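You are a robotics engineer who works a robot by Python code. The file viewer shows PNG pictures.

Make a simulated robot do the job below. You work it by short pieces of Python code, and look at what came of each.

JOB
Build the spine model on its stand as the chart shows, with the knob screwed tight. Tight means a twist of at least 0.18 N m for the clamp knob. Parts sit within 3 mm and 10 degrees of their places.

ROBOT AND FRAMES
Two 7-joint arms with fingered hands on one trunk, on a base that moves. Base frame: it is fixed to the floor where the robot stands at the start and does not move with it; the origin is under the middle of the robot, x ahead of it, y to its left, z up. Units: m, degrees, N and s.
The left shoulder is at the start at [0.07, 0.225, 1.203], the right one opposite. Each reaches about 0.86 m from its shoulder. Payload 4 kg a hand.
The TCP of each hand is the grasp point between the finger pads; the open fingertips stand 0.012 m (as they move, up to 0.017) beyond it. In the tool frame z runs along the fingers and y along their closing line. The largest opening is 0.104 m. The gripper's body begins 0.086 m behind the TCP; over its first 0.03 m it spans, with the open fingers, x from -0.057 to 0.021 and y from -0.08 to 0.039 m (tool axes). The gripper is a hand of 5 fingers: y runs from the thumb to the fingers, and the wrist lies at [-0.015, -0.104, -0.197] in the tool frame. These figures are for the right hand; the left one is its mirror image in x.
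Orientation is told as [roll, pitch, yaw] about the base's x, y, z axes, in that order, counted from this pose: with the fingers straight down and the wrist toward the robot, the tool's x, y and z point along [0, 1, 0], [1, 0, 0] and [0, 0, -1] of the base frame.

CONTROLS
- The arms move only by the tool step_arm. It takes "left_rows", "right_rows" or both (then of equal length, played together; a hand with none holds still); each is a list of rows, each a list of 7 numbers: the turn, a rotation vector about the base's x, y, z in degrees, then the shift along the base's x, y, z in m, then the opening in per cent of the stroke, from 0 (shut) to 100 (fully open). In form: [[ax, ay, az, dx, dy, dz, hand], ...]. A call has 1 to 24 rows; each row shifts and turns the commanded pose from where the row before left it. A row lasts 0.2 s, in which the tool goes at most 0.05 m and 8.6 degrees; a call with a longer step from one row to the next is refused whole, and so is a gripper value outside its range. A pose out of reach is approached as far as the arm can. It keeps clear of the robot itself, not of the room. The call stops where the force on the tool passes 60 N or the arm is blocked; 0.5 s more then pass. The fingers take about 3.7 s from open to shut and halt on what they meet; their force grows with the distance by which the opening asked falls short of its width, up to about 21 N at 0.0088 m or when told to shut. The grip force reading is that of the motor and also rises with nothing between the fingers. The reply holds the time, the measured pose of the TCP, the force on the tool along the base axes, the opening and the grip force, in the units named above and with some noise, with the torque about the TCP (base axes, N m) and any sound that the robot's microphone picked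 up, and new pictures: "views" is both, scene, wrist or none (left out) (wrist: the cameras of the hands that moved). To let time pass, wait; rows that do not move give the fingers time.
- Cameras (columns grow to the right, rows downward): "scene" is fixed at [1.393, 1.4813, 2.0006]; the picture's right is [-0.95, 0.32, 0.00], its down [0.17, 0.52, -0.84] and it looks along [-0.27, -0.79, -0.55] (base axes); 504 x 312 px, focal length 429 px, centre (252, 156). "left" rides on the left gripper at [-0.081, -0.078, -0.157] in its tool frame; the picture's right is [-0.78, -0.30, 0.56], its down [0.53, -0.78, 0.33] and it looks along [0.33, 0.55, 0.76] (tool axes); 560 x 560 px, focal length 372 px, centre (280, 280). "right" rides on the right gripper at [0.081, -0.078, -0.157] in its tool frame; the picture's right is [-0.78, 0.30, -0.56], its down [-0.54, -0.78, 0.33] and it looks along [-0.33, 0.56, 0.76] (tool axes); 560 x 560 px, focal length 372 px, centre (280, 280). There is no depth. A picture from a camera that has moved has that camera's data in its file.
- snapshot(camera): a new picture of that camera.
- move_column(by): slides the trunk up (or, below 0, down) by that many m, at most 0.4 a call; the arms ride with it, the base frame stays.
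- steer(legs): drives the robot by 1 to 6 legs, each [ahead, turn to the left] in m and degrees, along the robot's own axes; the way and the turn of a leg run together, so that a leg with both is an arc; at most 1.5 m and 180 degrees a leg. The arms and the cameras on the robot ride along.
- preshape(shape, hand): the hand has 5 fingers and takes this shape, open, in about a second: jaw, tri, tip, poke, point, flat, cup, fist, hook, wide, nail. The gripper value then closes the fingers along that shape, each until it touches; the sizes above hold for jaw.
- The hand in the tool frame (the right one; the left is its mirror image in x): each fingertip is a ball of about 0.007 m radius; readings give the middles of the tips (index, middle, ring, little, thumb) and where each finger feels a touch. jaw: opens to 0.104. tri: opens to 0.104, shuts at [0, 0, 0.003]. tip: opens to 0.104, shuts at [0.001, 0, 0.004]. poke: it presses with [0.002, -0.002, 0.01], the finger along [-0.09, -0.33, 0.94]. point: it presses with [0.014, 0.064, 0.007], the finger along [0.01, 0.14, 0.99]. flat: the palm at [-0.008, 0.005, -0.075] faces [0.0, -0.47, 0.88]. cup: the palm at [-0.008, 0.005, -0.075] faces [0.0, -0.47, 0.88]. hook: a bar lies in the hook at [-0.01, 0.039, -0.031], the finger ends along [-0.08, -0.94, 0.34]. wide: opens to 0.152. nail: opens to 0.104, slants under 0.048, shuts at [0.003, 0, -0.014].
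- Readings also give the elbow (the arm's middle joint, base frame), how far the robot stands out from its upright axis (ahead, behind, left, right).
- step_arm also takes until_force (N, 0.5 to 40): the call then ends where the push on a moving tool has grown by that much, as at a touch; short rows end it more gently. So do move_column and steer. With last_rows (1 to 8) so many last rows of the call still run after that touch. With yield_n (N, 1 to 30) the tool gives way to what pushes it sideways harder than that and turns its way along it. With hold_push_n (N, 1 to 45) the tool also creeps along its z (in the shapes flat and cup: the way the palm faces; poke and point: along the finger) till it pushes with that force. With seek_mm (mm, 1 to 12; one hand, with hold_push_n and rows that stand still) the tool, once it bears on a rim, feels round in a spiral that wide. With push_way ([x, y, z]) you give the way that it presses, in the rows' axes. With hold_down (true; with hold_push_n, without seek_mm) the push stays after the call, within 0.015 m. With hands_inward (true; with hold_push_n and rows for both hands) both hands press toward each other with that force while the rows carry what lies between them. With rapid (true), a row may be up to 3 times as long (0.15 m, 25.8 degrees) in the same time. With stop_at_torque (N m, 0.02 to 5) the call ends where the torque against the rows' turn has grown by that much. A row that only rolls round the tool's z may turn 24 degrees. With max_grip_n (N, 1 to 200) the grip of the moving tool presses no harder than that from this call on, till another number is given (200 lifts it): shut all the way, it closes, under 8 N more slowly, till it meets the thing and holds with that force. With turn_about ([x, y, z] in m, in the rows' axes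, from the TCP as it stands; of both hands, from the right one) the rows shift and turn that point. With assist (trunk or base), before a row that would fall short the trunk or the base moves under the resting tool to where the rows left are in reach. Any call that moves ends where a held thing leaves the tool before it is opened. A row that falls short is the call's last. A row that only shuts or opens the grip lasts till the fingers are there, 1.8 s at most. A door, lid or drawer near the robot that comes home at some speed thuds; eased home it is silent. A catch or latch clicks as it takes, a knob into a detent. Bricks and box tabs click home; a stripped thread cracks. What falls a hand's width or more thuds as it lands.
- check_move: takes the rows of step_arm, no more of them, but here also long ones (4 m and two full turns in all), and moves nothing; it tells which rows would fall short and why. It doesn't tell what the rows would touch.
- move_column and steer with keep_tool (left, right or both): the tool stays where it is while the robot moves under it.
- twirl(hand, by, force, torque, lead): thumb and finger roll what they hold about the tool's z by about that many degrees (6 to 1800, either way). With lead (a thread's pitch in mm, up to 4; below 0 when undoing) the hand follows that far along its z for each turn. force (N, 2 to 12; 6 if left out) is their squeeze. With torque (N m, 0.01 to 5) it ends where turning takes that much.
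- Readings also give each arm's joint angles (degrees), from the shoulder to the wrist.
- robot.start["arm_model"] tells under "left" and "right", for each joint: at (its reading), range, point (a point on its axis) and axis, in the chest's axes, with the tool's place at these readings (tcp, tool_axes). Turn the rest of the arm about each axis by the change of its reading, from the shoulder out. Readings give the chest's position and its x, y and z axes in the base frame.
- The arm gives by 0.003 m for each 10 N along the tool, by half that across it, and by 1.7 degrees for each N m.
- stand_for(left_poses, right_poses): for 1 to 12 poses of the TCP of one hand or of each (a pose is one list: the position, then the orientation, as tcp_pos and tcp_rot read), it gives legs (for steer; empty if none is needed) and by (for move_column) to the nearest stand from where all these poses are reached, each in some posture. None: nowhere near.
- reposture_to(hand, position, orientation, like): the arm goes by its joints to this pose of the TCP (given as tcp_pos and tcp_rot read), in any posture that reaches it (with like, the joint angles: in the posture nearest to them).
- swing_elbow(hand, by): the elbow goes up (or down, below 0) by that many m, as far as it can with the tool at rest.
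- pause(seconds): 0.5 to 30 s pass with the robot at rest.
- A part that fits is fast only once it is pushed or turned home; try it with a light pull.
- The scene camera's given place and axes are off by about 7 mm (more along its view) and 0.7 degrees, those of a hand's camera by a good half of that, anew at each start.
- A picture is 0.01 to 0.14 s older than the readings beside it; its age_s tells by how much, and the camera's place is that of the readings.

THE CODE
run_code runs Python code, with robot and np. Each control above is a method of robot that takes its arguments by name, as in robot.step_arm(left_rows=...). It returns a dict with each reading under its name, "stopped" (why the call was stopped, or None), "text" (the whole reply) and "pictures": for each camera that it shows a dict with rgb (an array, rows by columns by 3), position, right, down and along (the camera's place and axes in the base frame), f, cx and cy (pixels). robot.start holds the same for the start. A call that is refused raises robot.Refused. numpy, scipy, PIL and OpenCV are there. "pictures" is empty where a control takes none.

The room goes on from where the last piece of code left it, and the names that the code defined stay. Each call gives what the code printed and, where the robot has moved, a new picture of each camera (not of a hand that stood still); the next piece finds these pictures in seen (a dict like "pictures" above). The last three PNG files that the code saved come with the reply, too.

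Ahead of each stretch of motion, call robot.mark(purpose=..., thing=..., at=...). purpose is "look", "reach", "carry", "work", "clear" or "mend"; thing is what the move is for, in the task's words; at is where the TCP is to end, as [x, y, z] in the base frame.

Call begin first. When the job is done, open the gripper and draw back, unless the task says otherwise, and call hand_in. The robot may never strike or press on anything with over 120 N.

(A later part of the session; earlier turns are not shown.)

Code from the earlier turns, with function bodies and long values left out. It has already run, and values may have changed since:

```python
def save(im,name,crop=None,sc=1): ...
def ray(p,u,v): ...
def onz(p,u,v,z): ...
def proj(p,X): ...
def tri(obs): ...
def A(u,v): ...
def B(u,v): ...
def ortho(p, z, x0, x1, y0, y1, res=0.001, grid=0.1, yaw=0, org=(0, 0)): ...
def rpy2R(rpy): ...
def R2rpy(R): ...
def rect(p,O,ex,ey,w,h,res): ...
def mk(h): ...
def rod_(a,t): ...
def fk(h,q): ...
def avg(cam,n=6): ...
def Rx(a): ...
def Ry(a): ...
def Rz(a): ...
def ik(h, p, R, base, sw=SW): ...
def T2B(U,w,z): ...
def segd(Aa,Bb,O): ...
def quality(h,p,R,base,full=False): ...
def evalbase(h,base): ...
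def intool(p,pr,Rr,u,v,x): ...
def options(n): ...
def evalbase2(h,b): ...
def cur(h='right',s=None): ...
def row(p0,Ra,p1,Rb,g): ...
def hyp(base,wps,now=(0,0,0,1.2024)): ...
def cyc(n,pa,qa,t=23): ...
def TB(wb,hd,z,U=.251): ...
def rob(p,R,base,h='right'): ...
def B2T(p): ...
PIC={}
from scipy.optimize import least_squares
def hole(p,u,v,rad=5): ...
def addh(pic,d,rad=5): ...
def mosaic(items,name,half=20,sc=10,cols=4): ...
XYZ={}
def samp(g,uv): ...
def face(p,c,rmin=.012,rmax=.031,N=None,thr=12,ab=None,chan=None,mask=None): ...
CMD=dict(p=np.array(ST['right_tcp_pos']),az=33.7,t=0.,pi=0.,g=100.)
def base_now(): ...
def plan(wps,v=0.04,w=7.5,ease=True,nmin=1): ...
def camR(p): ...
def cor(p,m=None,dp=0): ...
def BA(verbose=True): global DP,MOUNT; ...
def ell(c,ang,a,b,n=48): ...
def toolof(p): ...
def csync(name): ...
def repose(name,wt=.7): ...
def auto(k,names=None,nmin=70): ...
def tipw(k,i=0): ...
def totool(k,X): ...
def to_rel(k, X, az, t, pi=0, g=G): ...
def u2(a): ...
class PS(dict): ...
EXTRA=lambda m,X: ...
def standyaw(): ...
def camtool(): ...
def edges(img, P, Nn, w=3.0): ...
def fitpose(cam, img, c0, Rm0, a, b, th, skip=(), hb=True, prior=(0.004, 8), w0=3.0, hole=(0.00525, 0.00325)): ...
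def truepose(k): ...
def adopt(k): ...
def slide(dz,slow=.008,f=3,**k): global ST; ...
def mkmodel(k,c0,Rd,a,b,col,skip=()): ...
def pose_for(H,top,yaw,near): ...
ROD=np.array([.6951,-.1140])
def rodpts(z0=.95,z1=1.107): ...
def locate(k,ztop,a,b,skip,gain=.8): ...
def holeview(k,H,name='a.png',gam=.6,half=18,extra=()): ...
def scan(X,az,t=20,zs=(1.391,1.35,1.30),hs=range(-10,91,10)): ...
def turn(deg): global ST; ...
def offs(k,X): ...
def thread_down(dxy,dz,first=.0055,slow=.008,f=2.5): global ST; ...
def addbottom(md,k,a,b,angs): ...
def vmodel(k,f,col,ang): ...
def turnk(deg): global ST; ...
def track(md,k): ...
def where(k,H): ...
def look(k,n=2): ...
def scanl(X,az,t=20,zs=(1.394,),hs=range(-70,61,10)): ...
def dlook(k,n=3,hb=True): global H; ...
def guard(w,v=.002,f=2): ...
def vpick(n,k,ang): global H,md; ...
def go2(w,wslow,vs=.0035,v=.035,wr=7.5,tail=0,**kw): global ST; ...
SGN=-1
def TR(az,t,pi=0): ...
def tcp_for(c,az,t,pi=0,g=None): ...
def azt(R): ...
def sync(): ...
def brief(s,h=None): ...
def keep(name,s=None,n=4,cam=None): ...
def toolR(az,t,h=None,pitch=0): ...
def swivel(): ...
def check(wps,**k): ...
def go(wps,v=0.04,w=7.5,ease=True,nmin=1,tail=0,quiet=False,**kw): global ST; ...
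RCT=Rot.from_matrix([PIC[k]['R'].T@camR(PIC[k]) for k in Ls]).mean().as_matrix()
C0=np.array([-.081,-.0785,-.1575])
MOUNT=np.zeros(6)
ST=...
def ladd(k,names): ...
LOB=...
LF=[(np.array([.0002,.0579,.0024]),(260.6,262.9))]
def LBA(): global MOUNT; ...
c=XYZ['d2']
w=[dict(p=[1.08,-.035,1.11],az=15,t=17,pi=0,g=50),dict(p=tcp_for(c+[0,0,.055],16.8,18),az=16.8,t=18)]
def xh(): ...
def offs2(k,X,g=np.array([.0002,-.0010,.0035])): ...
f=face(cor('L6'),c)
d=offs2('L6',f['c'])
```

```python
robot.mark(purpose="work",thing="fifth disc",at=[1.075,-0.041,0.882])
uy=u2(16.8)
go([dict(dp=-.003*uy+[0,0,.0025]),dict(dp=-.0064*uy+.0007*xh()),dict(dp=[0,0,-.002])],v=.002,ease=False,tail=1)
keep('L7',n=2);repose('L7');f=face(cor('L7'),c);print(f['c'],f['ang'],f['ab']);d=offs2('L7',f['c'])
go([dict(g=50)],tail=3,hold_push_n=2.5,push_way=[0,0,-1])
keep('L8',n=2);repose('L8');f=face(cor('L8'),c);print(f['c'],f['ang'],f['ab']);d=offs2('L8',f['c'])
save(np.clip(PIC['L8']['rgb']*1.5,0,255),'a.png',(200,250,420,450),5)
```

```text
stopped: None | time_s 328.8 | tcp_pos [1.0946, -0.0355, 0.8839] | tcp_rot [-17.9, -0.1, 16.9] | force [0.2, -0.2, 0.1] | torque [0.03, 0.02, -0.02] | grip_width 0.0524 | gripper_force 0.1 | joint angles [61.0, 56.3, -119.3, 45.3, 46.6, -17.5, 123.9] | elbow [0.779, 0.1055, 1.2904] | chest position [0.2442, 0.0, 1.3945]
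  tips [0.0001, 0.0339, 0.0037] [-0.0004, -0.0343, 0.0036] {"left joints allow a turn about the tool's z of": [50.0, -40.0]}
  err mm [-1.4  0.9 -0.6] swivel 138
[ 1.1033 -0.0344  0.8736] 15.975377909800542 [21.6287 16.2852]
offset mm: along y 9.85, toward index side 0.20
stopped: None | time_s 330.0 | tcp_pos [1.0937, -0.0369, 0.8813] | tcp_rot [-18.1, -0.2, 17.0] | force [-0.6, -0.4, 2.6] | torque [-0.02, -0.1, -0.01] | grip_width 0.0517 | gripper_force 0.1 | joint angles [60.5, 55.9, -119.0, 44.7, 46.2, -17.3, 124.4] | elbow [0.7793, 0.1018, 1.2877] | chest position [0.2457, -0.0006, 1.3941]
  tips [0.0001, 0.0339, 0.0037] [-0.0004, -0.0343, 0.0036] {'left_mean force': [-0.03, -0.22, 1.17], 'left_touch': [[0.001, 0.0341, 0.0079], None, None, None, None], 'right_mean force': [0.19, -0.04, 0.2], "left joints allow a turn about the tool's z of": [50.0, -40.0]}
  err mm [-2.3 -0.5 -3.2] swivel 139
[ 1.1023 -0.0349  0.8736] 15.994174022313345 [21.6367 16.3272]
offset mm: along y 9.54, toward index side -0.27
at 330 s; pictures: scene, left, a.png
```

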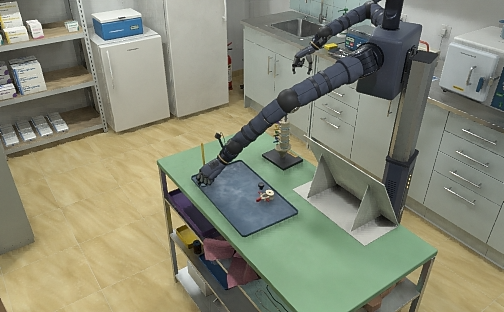

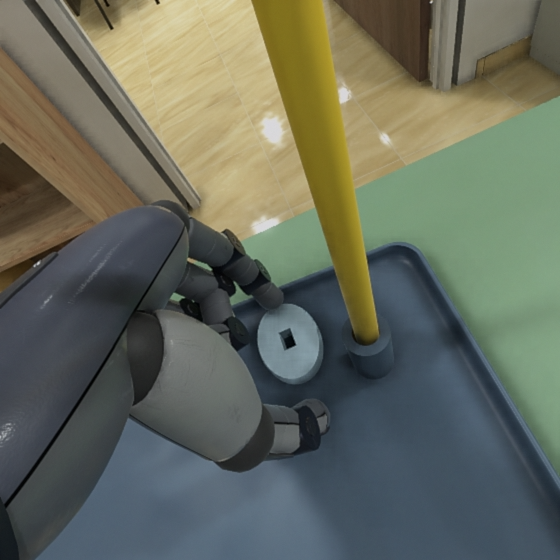

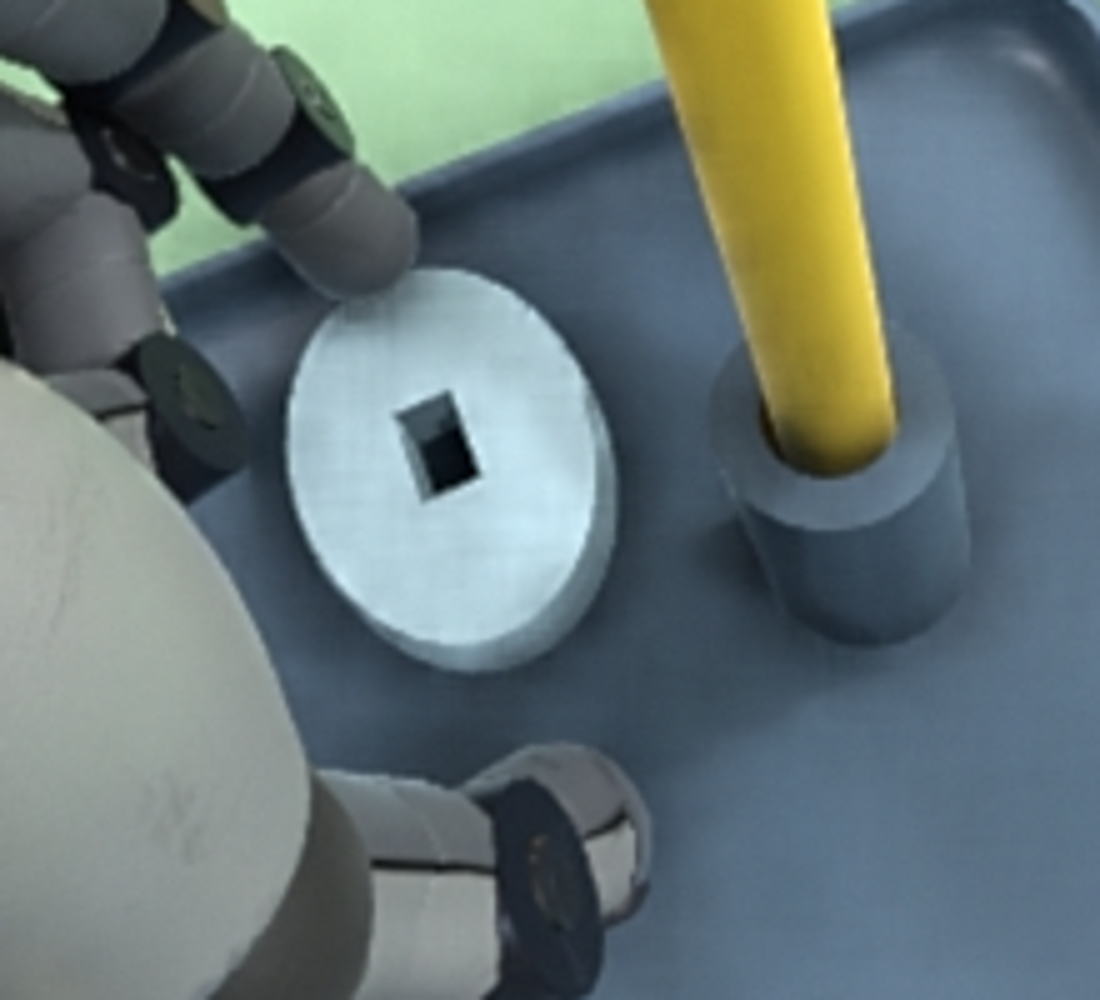

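```python
import inspect
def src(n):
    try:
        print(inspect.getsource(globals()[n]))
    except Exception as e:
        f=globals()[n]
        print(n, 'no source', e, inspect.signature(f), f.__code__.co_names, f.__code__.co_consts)
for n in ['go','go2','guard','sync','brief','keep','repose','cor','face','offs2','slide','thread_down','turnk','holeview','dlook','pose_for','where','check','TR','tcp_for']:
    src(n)
print(CMD)
print(ST['text'])
```

```text
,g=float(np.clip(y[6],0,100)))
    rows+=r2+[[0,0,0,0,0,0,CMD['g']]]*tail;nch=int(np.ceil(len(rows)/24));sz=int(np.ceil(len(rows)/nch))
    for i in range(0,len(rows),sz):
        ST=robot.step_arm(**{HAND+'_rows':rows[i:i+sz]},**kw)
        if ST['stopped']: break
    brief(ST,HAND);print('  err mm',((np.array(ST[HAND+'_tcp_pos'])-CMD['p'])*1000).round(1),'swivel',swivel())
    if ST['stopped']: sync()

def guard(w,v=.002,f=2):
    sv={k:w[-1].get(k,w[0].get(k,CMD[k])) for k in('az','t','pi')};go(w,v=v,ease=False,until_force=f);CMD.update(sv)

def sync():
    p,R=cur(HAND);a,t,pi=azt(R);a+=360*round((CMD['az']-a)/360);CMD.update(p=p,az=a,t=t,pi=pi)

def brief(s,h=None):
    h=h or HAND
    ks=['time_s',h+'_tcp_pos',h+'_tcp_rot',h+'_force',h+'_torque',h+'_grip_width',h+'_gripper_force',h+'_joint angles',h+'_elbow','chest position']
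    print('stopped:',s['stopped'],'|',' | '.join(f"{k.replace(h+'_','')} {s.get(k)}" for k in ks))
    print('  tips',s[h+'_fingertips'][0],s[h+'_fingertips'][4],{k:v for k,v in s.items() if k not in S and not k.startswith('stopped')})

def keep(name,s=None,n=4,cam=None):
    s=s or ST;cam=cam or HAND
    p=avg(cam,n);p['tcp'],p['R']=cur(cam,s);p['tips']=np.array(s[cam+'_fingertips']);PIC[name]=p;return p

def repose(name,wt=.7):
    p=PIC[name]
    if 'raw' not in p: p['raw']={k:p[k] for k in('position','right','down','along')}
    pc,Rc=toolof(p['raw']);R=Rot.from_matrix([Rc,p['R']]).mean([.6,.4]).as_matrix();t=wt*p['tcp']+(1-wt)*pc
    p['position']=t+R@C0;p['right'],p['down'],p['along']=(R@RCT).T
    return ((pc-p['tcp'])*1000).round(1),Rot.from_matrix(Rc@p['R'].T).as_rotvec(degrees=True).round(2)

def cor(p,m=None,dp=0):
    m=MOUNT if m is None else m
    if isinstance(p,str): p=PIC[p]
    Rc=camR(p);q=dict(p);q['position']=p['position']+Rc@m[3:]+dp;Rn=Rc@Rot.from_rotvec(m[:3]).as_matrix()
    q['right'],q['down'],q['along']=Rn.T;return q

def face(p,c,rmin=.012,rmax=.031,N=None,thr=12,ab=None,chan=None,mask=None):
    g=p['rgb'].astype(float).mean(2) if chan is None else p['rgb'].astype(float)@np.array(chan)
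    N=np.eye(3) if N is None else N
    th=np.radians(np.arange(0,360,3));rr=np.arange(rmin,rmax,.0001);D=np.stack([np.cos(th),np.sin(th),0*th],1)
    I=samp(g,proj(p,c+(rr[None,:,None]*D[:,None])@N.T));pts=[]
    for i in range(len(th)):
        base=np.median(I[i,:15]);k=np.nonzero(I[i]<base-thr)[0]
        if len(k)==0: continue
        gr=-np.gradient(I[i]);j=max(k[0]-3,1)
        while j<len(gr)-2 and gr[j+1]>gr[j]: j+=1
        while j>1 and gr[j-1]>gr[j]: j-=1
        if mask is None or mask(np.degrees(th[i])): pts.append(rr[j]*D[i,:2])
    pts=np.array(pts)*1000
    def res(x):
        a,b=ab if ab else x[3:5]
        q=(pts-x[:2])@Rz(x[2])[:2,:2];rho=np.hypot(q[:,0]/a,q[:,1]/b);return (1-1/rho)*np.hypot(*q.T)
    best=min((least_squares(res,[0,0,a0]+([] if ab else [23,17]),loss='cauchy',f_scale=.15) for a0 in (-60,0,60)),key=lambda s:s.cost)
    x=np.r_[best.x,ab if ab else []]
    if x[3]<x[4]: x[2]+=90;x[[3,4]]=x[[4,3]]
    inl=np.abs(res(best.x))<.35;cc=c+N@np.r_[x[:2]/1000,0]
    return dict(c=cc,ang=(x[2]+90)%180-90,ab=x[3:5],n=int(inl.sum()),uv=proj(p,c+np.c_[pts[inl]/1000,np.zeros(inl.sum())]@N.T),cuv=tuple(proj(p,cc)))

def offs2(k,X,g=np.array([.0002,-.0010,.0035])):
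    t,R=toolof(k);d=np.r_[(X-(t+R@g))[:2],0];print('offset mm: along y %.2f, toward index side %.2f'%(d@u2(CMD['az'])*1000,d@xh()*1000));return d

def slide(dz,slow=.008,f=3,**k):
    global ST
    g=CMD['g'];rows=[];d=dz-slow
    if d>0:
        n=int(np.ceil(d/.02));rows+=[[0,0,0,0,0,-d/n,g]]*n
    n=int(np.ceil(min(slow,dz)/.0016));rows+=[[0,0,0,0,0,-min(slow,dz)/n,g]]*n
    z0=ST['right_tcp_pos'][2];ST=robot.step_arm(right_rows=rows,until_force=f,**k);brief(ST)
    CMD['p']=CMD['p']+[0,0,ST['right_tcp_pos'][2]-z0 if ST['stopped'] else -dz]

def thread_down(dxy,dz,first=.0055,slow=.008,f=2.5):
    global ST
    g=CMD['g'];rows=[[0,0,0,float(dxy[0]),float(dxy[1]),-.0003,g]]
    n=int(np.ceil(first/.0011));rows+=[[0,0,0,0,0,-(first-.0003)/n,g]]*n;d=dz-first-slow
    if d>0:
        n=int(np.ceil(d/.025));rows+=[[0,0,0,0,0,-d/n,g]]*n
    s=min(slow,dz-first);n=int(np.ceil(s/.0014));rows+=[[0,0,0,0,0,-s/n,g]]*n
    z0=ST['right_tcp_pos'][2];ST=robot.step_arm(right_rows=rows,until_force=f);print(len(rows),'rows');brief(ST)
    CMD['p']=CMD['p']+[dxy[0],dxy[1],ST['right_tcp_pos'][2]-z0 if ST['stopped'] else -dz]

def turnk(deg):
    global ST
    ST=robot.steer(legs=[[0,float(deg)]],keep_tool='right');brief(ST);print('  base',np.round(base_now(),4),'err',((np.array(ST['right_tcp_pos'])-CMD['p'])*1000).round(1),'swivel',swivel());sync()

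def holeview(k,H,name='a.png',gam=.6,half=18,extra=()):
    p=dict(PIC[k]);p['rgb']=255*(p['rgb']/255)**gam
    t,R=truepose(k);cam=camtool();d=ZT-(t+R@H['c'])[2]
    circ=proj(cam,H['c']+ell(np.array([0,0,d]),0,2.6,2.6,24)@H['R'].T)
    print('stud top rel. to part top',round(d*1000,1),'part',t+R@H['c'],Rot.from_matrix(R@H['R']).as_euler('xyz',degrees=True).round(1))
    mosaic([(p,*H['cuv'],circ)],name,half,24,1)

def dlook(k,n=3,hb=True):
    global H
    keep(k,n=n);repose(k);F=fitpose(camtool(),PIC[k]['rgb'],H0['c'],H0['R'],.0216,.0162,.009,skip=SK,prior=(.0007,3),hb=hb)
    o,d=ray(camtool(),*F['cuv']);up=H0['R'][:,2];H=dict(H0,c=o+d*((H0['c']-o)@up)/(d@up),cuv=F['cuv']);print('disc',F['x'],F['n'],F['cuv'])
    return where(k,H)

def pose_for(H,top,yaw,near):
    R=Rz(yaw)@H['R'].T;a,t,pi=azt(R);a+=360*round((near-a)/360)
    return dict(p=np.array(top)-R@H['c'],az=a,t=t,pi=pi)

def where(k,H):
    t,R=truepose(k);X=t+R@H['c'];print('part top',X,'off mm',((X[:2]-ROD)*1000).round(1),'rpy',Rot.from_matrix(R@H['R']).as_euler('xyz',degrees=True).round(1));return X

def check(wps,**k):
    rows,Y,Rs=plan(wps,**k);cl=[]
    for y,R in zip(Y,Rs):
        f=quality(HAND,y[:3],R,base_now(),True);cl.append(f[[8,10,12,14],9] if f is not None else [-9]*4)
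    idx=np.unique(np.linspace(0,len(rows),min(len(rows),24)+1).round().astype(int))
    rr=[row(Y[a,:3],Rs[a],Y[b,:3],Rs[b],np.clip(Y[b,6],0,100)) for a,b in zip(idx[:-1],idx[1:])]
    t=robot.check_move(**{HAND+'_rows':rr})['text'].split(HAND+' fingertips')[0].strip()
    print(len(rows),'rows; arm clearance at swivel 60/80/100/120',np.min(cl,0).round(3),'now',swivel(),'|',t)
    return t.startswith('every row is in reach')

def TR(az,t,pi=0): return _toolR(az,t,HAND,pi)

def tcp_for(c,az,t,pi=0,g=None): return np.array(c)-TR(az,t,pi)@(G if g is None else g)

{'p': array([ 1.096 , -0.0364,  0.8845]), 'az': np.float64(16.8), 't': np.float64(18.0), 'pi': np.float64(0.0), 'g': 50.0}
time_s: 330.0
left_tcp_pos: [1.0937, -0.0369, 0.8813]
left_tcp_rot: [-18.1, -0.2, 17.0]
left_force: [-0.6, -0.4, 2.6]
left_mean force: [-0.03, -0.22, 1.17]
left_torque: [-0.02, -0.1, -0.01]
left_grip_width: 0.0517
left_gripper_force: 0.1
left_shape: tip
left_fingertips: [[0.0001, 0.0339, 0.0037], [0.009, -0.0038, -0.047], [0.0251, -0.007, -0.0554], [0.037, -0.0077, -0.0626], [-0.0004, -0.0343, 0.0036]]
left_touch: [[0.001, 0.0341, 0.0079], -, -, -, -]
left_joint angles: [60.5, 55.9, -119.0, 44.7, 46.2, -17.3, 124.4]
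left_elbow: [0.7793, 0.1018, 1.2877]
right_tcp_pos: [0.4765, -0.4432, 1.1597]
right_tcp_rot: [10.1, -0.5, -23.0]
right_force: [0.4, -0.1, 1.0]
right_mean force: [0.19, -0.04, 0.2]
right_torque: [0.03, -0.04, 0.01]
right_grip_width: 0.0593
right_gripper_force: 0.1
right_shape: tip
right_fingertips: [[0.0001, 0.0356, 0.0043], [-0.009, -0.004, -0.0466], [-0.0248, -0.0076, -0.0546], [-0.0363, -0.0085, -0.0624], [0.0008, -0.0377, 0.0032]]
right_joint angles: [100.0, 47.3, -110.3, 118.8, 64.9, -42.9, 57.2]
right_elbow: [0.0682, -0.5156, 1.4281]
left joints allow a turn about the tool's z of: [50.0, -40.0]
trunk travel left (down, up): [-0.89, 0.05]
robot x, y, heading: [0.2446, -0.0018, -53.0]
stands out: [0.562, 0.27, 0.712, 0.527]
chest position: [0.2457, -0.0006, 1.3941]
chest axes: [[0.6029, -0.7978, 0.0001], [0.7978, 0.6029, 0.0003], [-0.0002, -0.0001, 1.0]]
at 330 s; pictures: none, as the robot has not moved
```

```python
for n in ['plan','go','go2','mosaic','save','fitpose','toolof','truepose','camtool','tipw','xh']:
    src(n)
keep('d2c',n=3);print(repose('d2c'))
from PIL import Image
Image.fromarray(np.clip(PIC['d2c']['rgb'],0,255).astype(np.uint8)).resize((1120,1120),Image.LANCZOS).save('a.png')
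```

```text
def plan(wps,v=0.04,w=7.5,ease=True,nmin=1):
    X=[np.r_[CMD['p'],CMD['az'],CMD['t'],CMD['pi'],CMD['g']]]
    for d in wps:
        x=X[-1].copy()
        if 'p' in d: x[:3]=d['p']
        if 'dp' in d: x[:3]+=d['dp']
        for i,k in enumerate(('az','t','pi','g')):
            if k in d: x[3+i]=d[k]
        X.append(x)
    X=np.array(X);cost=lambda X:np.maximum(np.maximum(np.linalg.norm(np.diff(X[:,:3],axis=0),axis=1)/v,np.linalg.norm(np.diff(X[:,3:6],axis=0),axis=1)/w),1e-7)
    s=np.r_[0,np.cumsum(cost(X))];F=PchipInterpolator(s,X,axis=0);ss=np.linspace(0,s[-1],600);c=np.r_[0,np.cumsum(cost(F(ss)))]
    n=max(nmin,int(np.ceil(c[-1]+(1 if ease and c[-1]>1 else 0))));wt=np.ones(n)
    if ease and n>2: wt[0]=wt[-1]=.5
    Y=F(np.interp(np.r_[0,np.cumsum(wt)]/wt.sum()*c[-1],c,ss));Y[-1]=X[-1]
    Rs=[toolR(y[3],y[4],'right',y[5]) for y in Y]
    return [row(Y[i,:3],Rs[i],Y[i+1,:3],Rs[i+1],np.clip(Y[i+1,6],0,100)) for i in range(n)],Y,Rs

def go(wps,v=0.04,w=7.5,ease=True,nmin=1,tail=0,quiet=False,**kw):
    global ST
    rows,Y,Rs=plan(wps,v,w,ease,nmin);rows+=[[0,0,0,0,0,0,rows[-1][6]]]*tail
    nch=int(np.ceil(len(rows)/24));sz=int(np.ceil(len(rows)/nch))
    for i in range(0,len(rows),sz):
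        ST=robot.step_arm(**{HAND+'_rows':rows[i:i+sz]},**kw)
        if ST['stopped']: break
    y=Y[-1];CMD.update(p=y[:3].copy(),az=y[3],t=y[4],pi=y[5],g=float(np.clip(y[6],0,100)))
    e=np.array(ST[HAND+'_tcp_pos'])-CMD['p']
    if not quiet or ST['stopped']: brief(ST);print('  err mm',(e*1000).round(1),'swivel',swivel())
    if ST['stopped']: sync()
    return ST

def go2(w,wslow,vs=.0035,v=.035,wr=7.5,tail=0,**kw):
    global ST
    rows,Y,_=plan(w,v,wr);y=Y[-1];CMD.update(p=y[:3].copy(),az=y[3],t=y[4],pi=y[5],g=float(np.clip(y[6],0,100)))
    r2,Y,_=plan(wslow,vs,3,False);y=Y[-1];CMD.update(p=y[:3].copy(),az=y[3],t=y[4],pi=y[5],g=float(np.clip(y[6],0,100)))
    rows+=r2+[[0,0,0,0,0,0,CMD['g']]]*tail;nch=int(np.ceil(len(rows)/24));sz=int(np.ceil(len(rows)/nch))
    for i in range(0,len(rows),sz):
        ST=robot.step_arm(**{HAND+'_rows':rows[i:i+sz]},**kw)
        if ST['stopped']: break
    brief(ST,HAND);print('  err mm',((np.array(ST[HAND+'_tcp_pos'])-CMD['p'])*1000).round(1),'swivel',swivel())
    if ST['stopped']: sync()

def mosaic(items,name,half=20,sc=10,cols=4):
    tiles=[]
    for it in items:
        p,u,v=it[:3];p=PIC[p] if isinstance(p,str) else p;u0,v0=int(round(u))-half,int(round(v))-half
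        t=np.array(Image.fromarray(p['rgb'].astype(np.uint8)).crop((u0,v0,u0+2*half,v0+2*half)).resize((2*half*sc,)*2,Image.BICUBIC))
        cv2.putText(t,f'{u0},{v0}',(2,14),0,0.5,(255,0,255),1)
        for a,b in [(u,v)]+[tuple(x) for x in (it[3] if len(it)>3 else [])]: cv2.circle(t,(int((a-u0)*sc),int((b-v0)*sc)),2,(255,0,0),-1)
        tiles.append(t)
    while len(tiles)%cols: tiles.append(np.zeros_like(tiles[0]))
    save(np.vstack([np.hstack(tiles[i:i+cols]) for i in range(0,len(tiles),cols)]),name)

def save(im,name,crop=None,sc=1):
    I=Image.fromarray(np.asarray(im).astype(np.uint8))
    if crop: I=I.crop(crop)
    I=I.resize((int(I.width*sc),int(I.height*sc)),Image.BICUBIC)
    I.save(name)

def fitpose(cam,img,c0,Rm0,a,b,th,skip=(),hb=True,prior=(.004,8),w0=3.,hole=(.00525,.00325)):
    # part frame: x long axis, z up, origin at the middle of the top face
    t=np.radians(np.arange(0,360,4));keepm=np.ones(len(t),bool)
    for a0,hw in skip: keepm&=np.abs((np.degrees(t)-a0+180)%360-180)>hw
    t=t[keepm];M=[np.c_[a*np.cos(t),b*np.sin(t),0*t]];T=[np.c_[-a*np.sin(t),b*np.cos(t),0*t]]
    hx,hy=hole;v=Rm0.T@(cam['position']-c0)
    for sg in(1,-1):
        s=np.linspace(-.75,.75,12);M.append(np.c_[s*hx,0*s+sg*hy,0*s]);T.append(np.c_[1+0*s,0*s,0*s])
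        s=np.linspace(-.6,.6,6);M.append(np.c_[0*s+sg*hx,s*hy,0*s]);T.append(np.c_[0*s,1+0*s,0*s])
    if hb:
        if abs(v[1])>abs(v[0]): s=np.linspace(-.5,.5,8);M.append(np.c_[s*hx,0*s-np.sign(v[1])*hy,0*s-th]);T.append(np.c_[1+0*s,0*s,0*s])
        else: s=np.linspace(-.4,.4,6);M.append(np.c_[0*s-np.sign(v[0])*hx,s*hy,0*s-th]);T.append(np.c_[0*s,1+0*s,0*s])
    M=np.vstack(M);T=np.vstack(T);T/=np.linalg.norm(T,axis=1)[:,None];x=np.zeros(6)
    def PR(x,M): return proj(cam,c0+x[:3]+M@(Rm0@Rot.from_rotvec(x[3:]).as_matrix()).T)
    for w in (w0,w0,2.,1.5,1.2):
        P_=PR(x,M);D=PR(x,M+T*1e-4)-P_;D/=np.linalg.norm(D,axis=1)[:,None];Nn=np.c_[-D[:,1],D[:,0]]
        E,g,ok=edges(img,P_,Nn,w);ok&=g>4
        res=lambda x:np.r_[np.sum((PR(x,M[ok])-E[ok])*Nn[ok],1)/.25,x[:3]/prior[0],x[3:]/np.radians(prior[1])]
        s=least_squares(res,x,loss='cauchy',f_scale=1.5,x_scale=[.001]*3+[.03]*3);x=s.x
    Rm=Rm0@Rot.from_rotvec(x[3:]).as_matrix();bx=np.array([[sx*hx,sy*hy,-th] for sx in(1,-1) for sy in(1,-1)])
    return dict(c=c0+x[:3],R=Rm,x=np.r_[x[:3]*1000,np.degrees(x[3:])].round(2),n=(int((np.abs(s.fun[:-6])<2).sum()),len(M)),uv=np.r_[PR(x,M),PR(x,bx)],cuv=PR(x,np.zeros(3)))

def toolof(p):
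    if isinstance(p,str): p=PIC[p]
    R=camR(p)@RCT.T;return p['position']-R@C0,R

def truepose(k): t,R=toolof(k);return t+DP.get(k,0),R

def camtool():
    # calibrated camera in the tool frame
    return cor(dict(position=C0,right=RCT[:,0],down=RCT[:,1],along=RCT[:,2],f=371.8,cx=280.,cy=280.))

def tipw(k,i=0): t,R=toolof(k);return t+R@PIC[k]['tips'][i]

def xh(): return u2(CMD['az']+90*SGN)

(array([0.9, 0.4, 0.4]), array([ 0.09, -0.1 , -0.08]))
at 330 s; pictures: a.png
```

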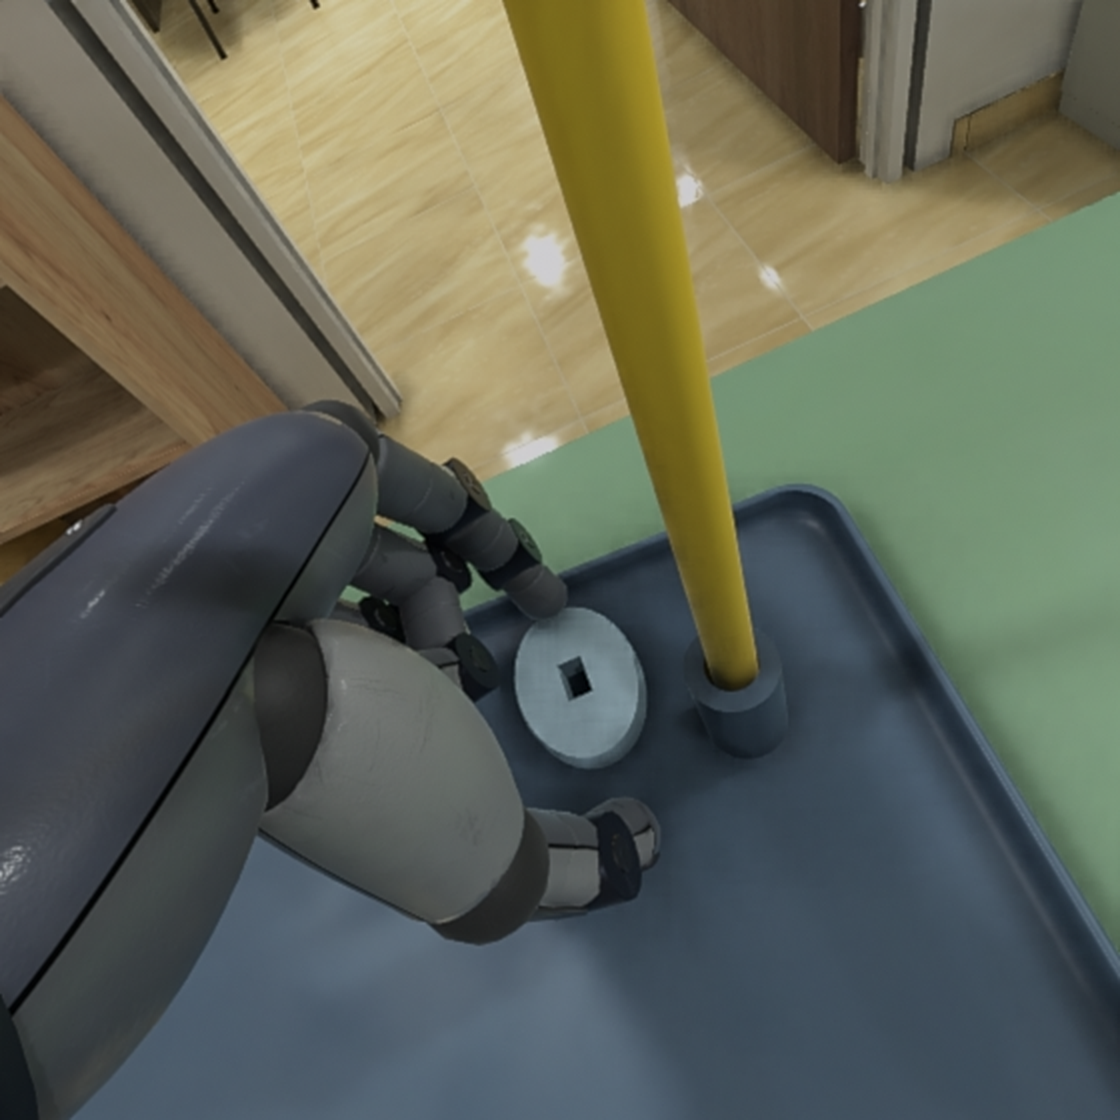

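```python
CMD['p']=toolof('d2c')[0].copy()
F0=face(cor('d2c'),XYZ['d2']);print(F0['c'],F0['ang'],F0['ab'],F0['n'],'index',tipw('d2c',0),'thumb',tipw('d2c',4))
tgt=CMD['p']-.018*u2(16.8)
robot.mark(purpose='work',thing='fifth disc',at=[float(x) for x in tgt])
go([dict(p=tgt)],v=.003,hold_push_n=2,push_way=[0,0,-1])
keep('d2d',n=3);print(repose('d2d'))
save(PIC['d2d']['rgb'],'a.png',(200,230,420,450),4)
```

```text
[ 1.1023 -0.0349  0.8736] 15.983227322819772 [21.6338 16.3333] 89 index [ 1.1267 -0.0279  0.878 ] thumb [ 1.0616 -0.0482  0.878 ]
stopped: None | time_s 331.9 | tcp_pos [1.0769, -0.0406, 0.8827] | tcp_rot [-18.1, -0.2, 17.0] | force [-0.7, 0.0, 1.6] | torque [0.05, -0.09, 0.0] | grip_width 0.0518 | gripper_force 0.0 | joint angles [60.0, 58.5, -115.5, 51.6, 37.2, -21.8, 130.6] | elbow [0.7813, 0.1174, 1.2906] | chest position [0.2459, -0.0005, 1.394]
  tips [0.0001, 0.0339, 0.0037] [-0.0004, -0.0343, 0.0036] {'left_touch': [[0.0012, 0.0311, 0.0096], None, None, None, None], "left joints allow a turn about the tool's z of": [30.0, -50.0]}
  err mm [0.2 1.4 1.3] swivel 133
(array([ 1. , -1.3, -0.9]), array([ 0.06, -0.07, -0.11]))
at 332 s; pictures: scene, left, a.png
```

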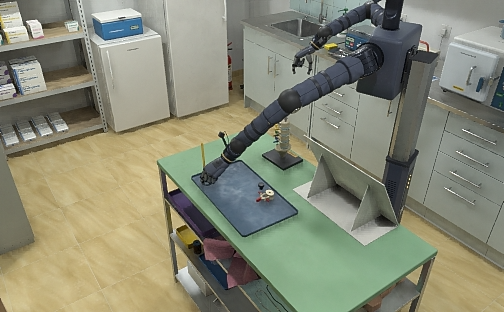

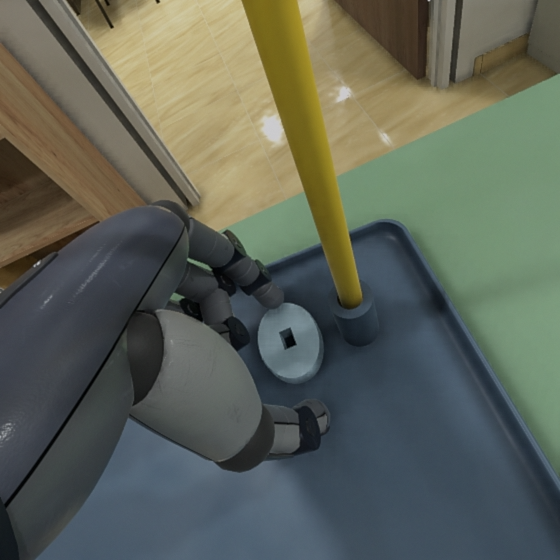

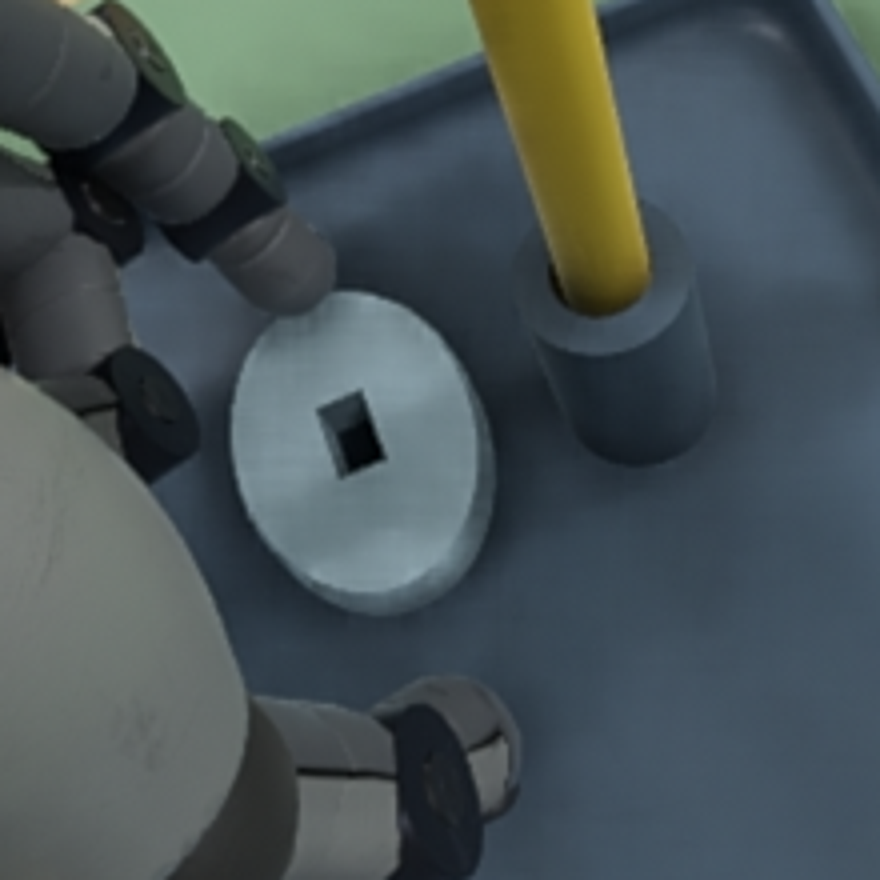

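```python
F1=face(cor('d2d'),XYZ['d2']-.017*u2(16.8));F1=face(cor('d2d'),F1['c']);print(F1['c'],F1['ang'],F1['ab'],F1['n'],'index',tipw('d2d',0),'thumb',tipw('d2d',4))
d=offs2('d2d',F1['c']);print(d, toolof('d2d')[0], CMD)
print('moved',(F1['c']-F0['c'])*1000)
```

```text
[ 1.0862 -0.039   0.8736] 16.103707141446392 [21.6704 16.3392] 84 index [ 1.1099 -0.0321  0.879 ] thumb [ 1.0448 -0.0524  0.879 ]
offset mm: along y 10.18, toward index side -0.23
[0.0097 0.0032 0.    ] [ 1.0772 -0.041   0.8824] {'p': array([ 1.0767, -0.042 ,  0.8814]), 'az': np.float64(16.8), 't': np.float64(18.0), 'pi': np.float64(0.0), 'g': 50.0}
moved [-16.1616  -4.0415   0.    ]
at 332 s; pictures: none, as the robot has not moved
```

```python
XYZ['d2']=F1['c'].copy()
CMD['p']=toolof('d2d')[0].copy()
p1=CMD['p']+d
robot.mark(purpose='reach',thing='fifth disc',at=[float(p1[0]),float(p1[1]),0.876])
go([dict(p=CMD['p']+d*.55+[0,0,.0005]),dict(p=[p1[0],p1[1],.8790])],v=.003,ease=False)
keep('d2e',n=3);print(repose('d2e'))
F2=face(cor('d2e'),XYZ['d2']);print(F2['c'],F2['ang'],F2['ab'],F2['n'],'index',tipw('d2e',0),'thumb',tipw('d2e',4));d=offs2('d2e',F2['c'])
save(PIC['d2e']['rgb'],'a.png',(200,230,420,450),4)
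```

```text
stopped: None | time_s 333.2 | tcp_pos [1.0855, -0.0379, 0.8784] | tcp_rot [-17.9, -0.1, 16.9] | force [1.3, -0.1, 0.2] | torque [-0.01, 0.02, 0.02] | grip_width 0.051 | gripper_force 0.1 | joint angles [59.6, 56.8, -116.6, 47.2, 41.8, -19.1, 127.2] | elbow [0.7769, 0.1075, 1.2854] | chest position [0.2462, -0.0007, 1.394]
  tips [0.0011, 0.0329, 0.0047] [-0.0004, -0.0343, 0.0036] {"left joints allow a turn about the tool's z of": [50.0, -40.0]}
  err mm [-1.4 -0.1 -0.6] swivel 136
(array([ 0.3, -1.7,  0.4]), array([-0.17,  0.02, -0.05]))
[ 1.0864 -0.0394  0.8736] 16.9060889139314 [21.7204 16.331 ] 114 index [ 1.1172 -0.0293  0.8737] thumb [ 1.0532 -0.0498  0.8752]
offset mm: along y 1.46, toward index side 0.25
at 333 s; pictures: scene, left, a.png
```

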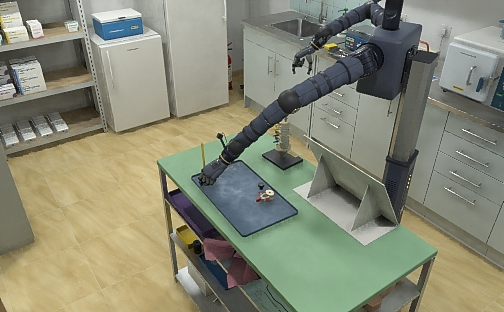

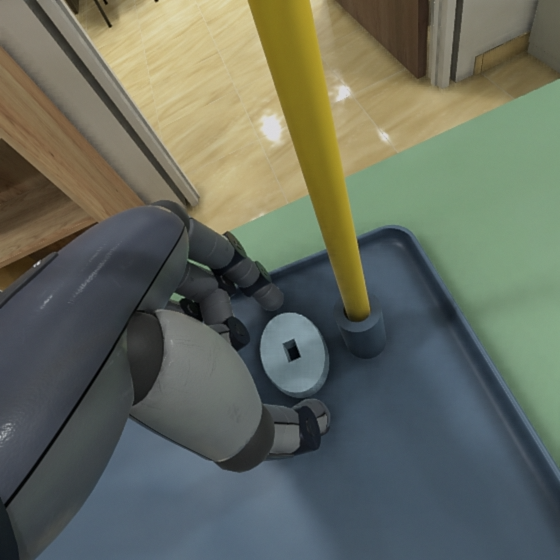

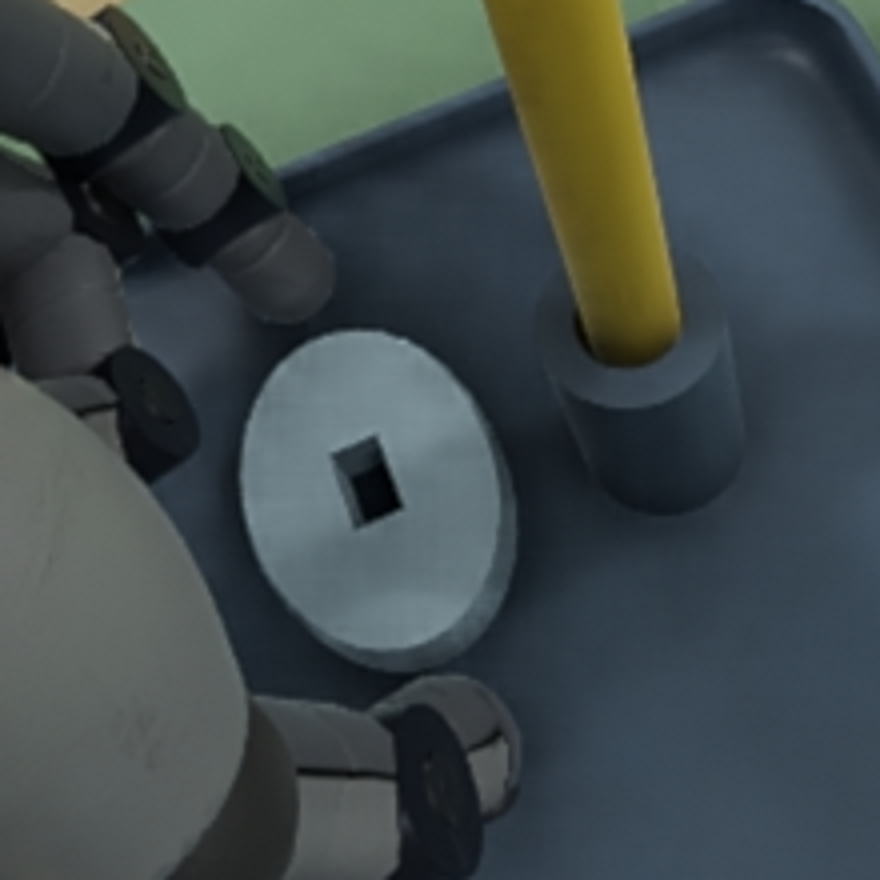

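```python
guard([dict(dp=np.r_[d[:2]*.3,-.005])],v=.0014,f=2)
go([dict(dp=[0,0,0])],tail=2,hold_push_n=4,push_way=[0,0,-1])
go([dict(g=0)],tail=3,hold_push_n=4,push_way=[0,0,-1],max_grip_n=5)
keep('d2f',n=3);print(repose('d2f'))
F3=face(cor('d2f'),XYZ['d2']);print(F3['c'],F3['ang'],F3['ab'],F3['n'],'index',tipw('d2f',0),'thumb',tipw('d2f',4));d=offs2('d2f',F3['c'])
save(PIC['d2f']['rgb'],'a.png',(200,230,420,450),4)
```

```text
stopped: stopped in row 3 (left hand): the force on the tool changed by as much as was asked; the commanded pose now lies on the row's line, as far along as the tool got | time_s 334.2 | tcp_pos [1.0862, -0.0359, 0.8761] | tcp_rot [-17.9, -0.1, 16.9] | force [0.9, 0.3, 0.5] | torque [-0.04, 0.08, -0.05] | grip_width 0.052 | gripper_force 0.1 | joint angles [59.2, 56.6, -116.5, 46.8, 42.0, -18.8, 127.2] | elbow [0.7766, 0.1107, 1.285] | chest position [0.2461, -0.0004, 1.394]
  tips [0.0008, 0.0331, 0.0027] [-0.0004, -0.0343, 0.0036] {'left_touch': [None, None, None, None, [0.0045, -0.037, 0.0109]], "left joints allow a turn about the tool's z of": [50.0, -40.0]}
  err mm [-1.1  1.9  2.1] swivel 135
stopped: None | time_s 335.1 | tcp_pos [1.0863, -0.0354, 0.8765] | tcp_rot [-18.1, 0.0, 17.1] | force [-0.3, 1.1, 7.0] | torque [-0.07, 0.2, -0.03] | grip_width 0.0527 | gripper_force 0.1 | joint angles [59.1, 56.4, -116.6, 46.3, 42.8, -18.5, 126.7] | elbow [0.7803, 0.1093, 1.2868] | chest position [0.2446, 0.0007, 1.3938]
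  tips [-0.0005, 0.0332, 0.0039] [0.0001, -0.0339, 0.0041] {'left_mean force': [-0.18, 0.67, 3.21], 'left_touch': [None, None, None, None, [0.0056, -0.0366, 0.0124]], 'right_mean force': [-0.04, -0.1, -0.4], "left joints allow a turn about the tool's z of": [50.0, -40.0]}
  err mm [0.1 0.5 0.4] swivel 137
stopped: None | time_s 336.8 | tcp_pos [1.0853, -0.0364, 0.8766] | tcp_rot [-17.9, 0.0, 17.0] | force [-0.9, 0.2, 2.9] | torque [-0.04, 0.11, -0.07] | grip_width 0.038 | gripper_force 5.1 | joint angles [59.2, 56.6, -116.5, 46.7, 42.4, -18.7, 126.9] | elbow [0.7768, 0.1089, 1.2854] | chest position [0.2449, 0.0004, 1.3937]
  tips [0.0002, 0.0245, 0.0043] [0.0001, -0.0307, 0.0036] {'left_mean force': [-1.26, -0.24, 3.73], 'left_touch': [[0.0001, 0.02, 0.0053], None, None, None, [0.001, -0.0288, 0.006]], 'right_mean force': [-0.16, -0.17, 0.11], "left joints allow a turn about the tool's z of": [50.0, -40.0]}
  err mm [-0.9 -0.5  0.5] swivel 136
(array([ 0.6, -3.5, -0.2]), array([-0.14, -0.05, -0.11]))
[ 1.0836 -0.0405  0.8736] 16.88009506704053 [21.6363 16.2693] 102 index [ 1.1093 -0.0314  0.8724] thumb [ 1.0564 -0.0474  0.8731]
offset mm: along y -1.66, toward index side 1.53
at 337 s; pictures: scene, left, a.png
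```

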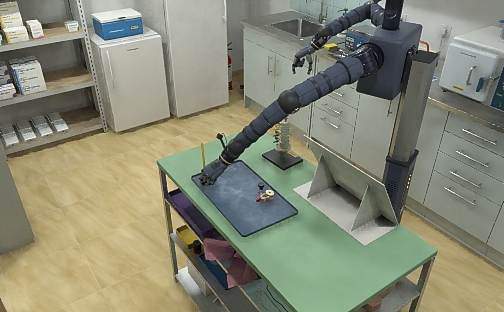

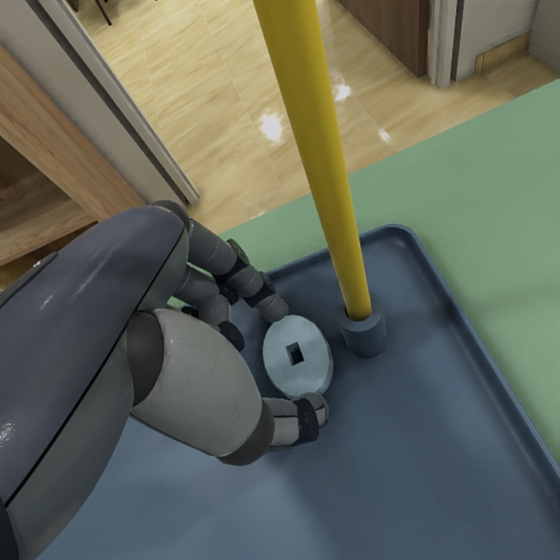

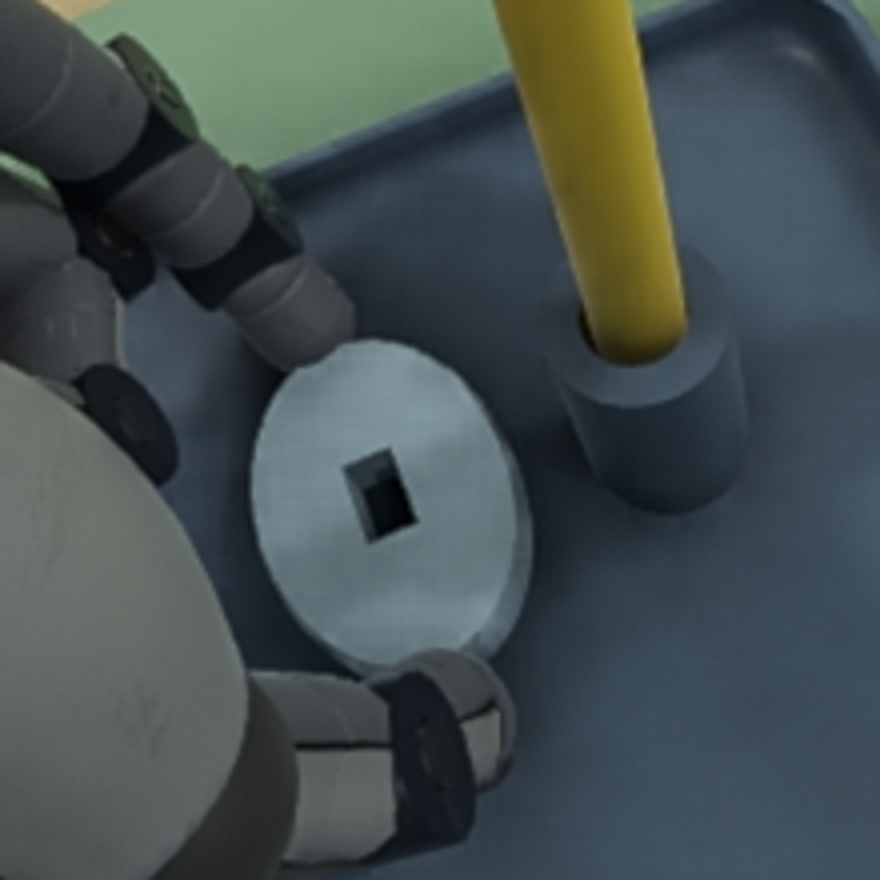

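```python
t_,R_=toolof('d2f');SK=[(0,22),(180,30)]
c0=R_.T@(F3['c']-t_);Rd=R_.T@Rz(F3['ang'])
Fa=fitpose(camtool(),PIC['d2f']['rgb'],c0,Rd,.0216,.0162,.009,skip=SK);print('on tray',c0,Fa['x'],Fa['n'],Fa['cuv'])
robot.mark(purpose='carry',thing='fifth disc',at=[float(ROD[0]),float(ROD[1]),1.085])
CMD['p']=t_.copy()
go([dict(dp=[0,0,.012])],v=.003,ease=False)
keep('d2g',n=3);print(repose('d2g'))
Fb=fitpose(camtool(),PIC['d2g']['rgb'],c0,Rd,.0216,.0162,.009,skip=SK);print('lifted',Fb['x'],Fb['n'],Fb['cuv'])
mosaic([('d2f',*Fa['cuv'],Fa['uv']),('d2g',*Fb['cuv'],Fb['uv'])],'a.png',60,5,2)
```

```text
on tray [-0.0014 -0.0027  0.0035] [-0.36 -0.4  -0.81 -0.59 -0.13  0.22] (105, 106) [294.7018 353.536 ]
stopped: None | time_s 338.0 | tcp_pos [1.086, -0.0371, 0.8869] | tcp_rot [-18.0, -0.1, 16.9] | force [-0.1, 0.0, -0.9] | torque [0.02, 0.0, 0.02] | grip_width 0.039 | gripper_force 2.8 | joint angles [60.7, 58.4, -116.0, 49.7, 41.5, -20.4, 126.3] | elbow [0.7812, 0.1145, 1.2939] | chest position [0.2456, 0.001, 1.395]
  tips [0.0007, 0.0248, 0.004] [0.0005, -0.0299, 0.0029] {'left_touch': [[-0.0014, 0.0203, 0.0058], None, None, None, [-0.0016, -0.0243, 0.0041]], "left joints allow a turn about the tool's z of": [60.0, -50.0]}
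  err mm [ 0.5  0.4 -1.6] swivel 135
(array([ 0.7, -2.1,  0.3]), array([-0.02, -0.01, -0.08]))
lifted [-0.1  -0.02 -1.38 -0.67  0.23 -1.67] (101, 106) [293.4298 352.8835]
at 338 s; pictures: scene, left, a.png
```

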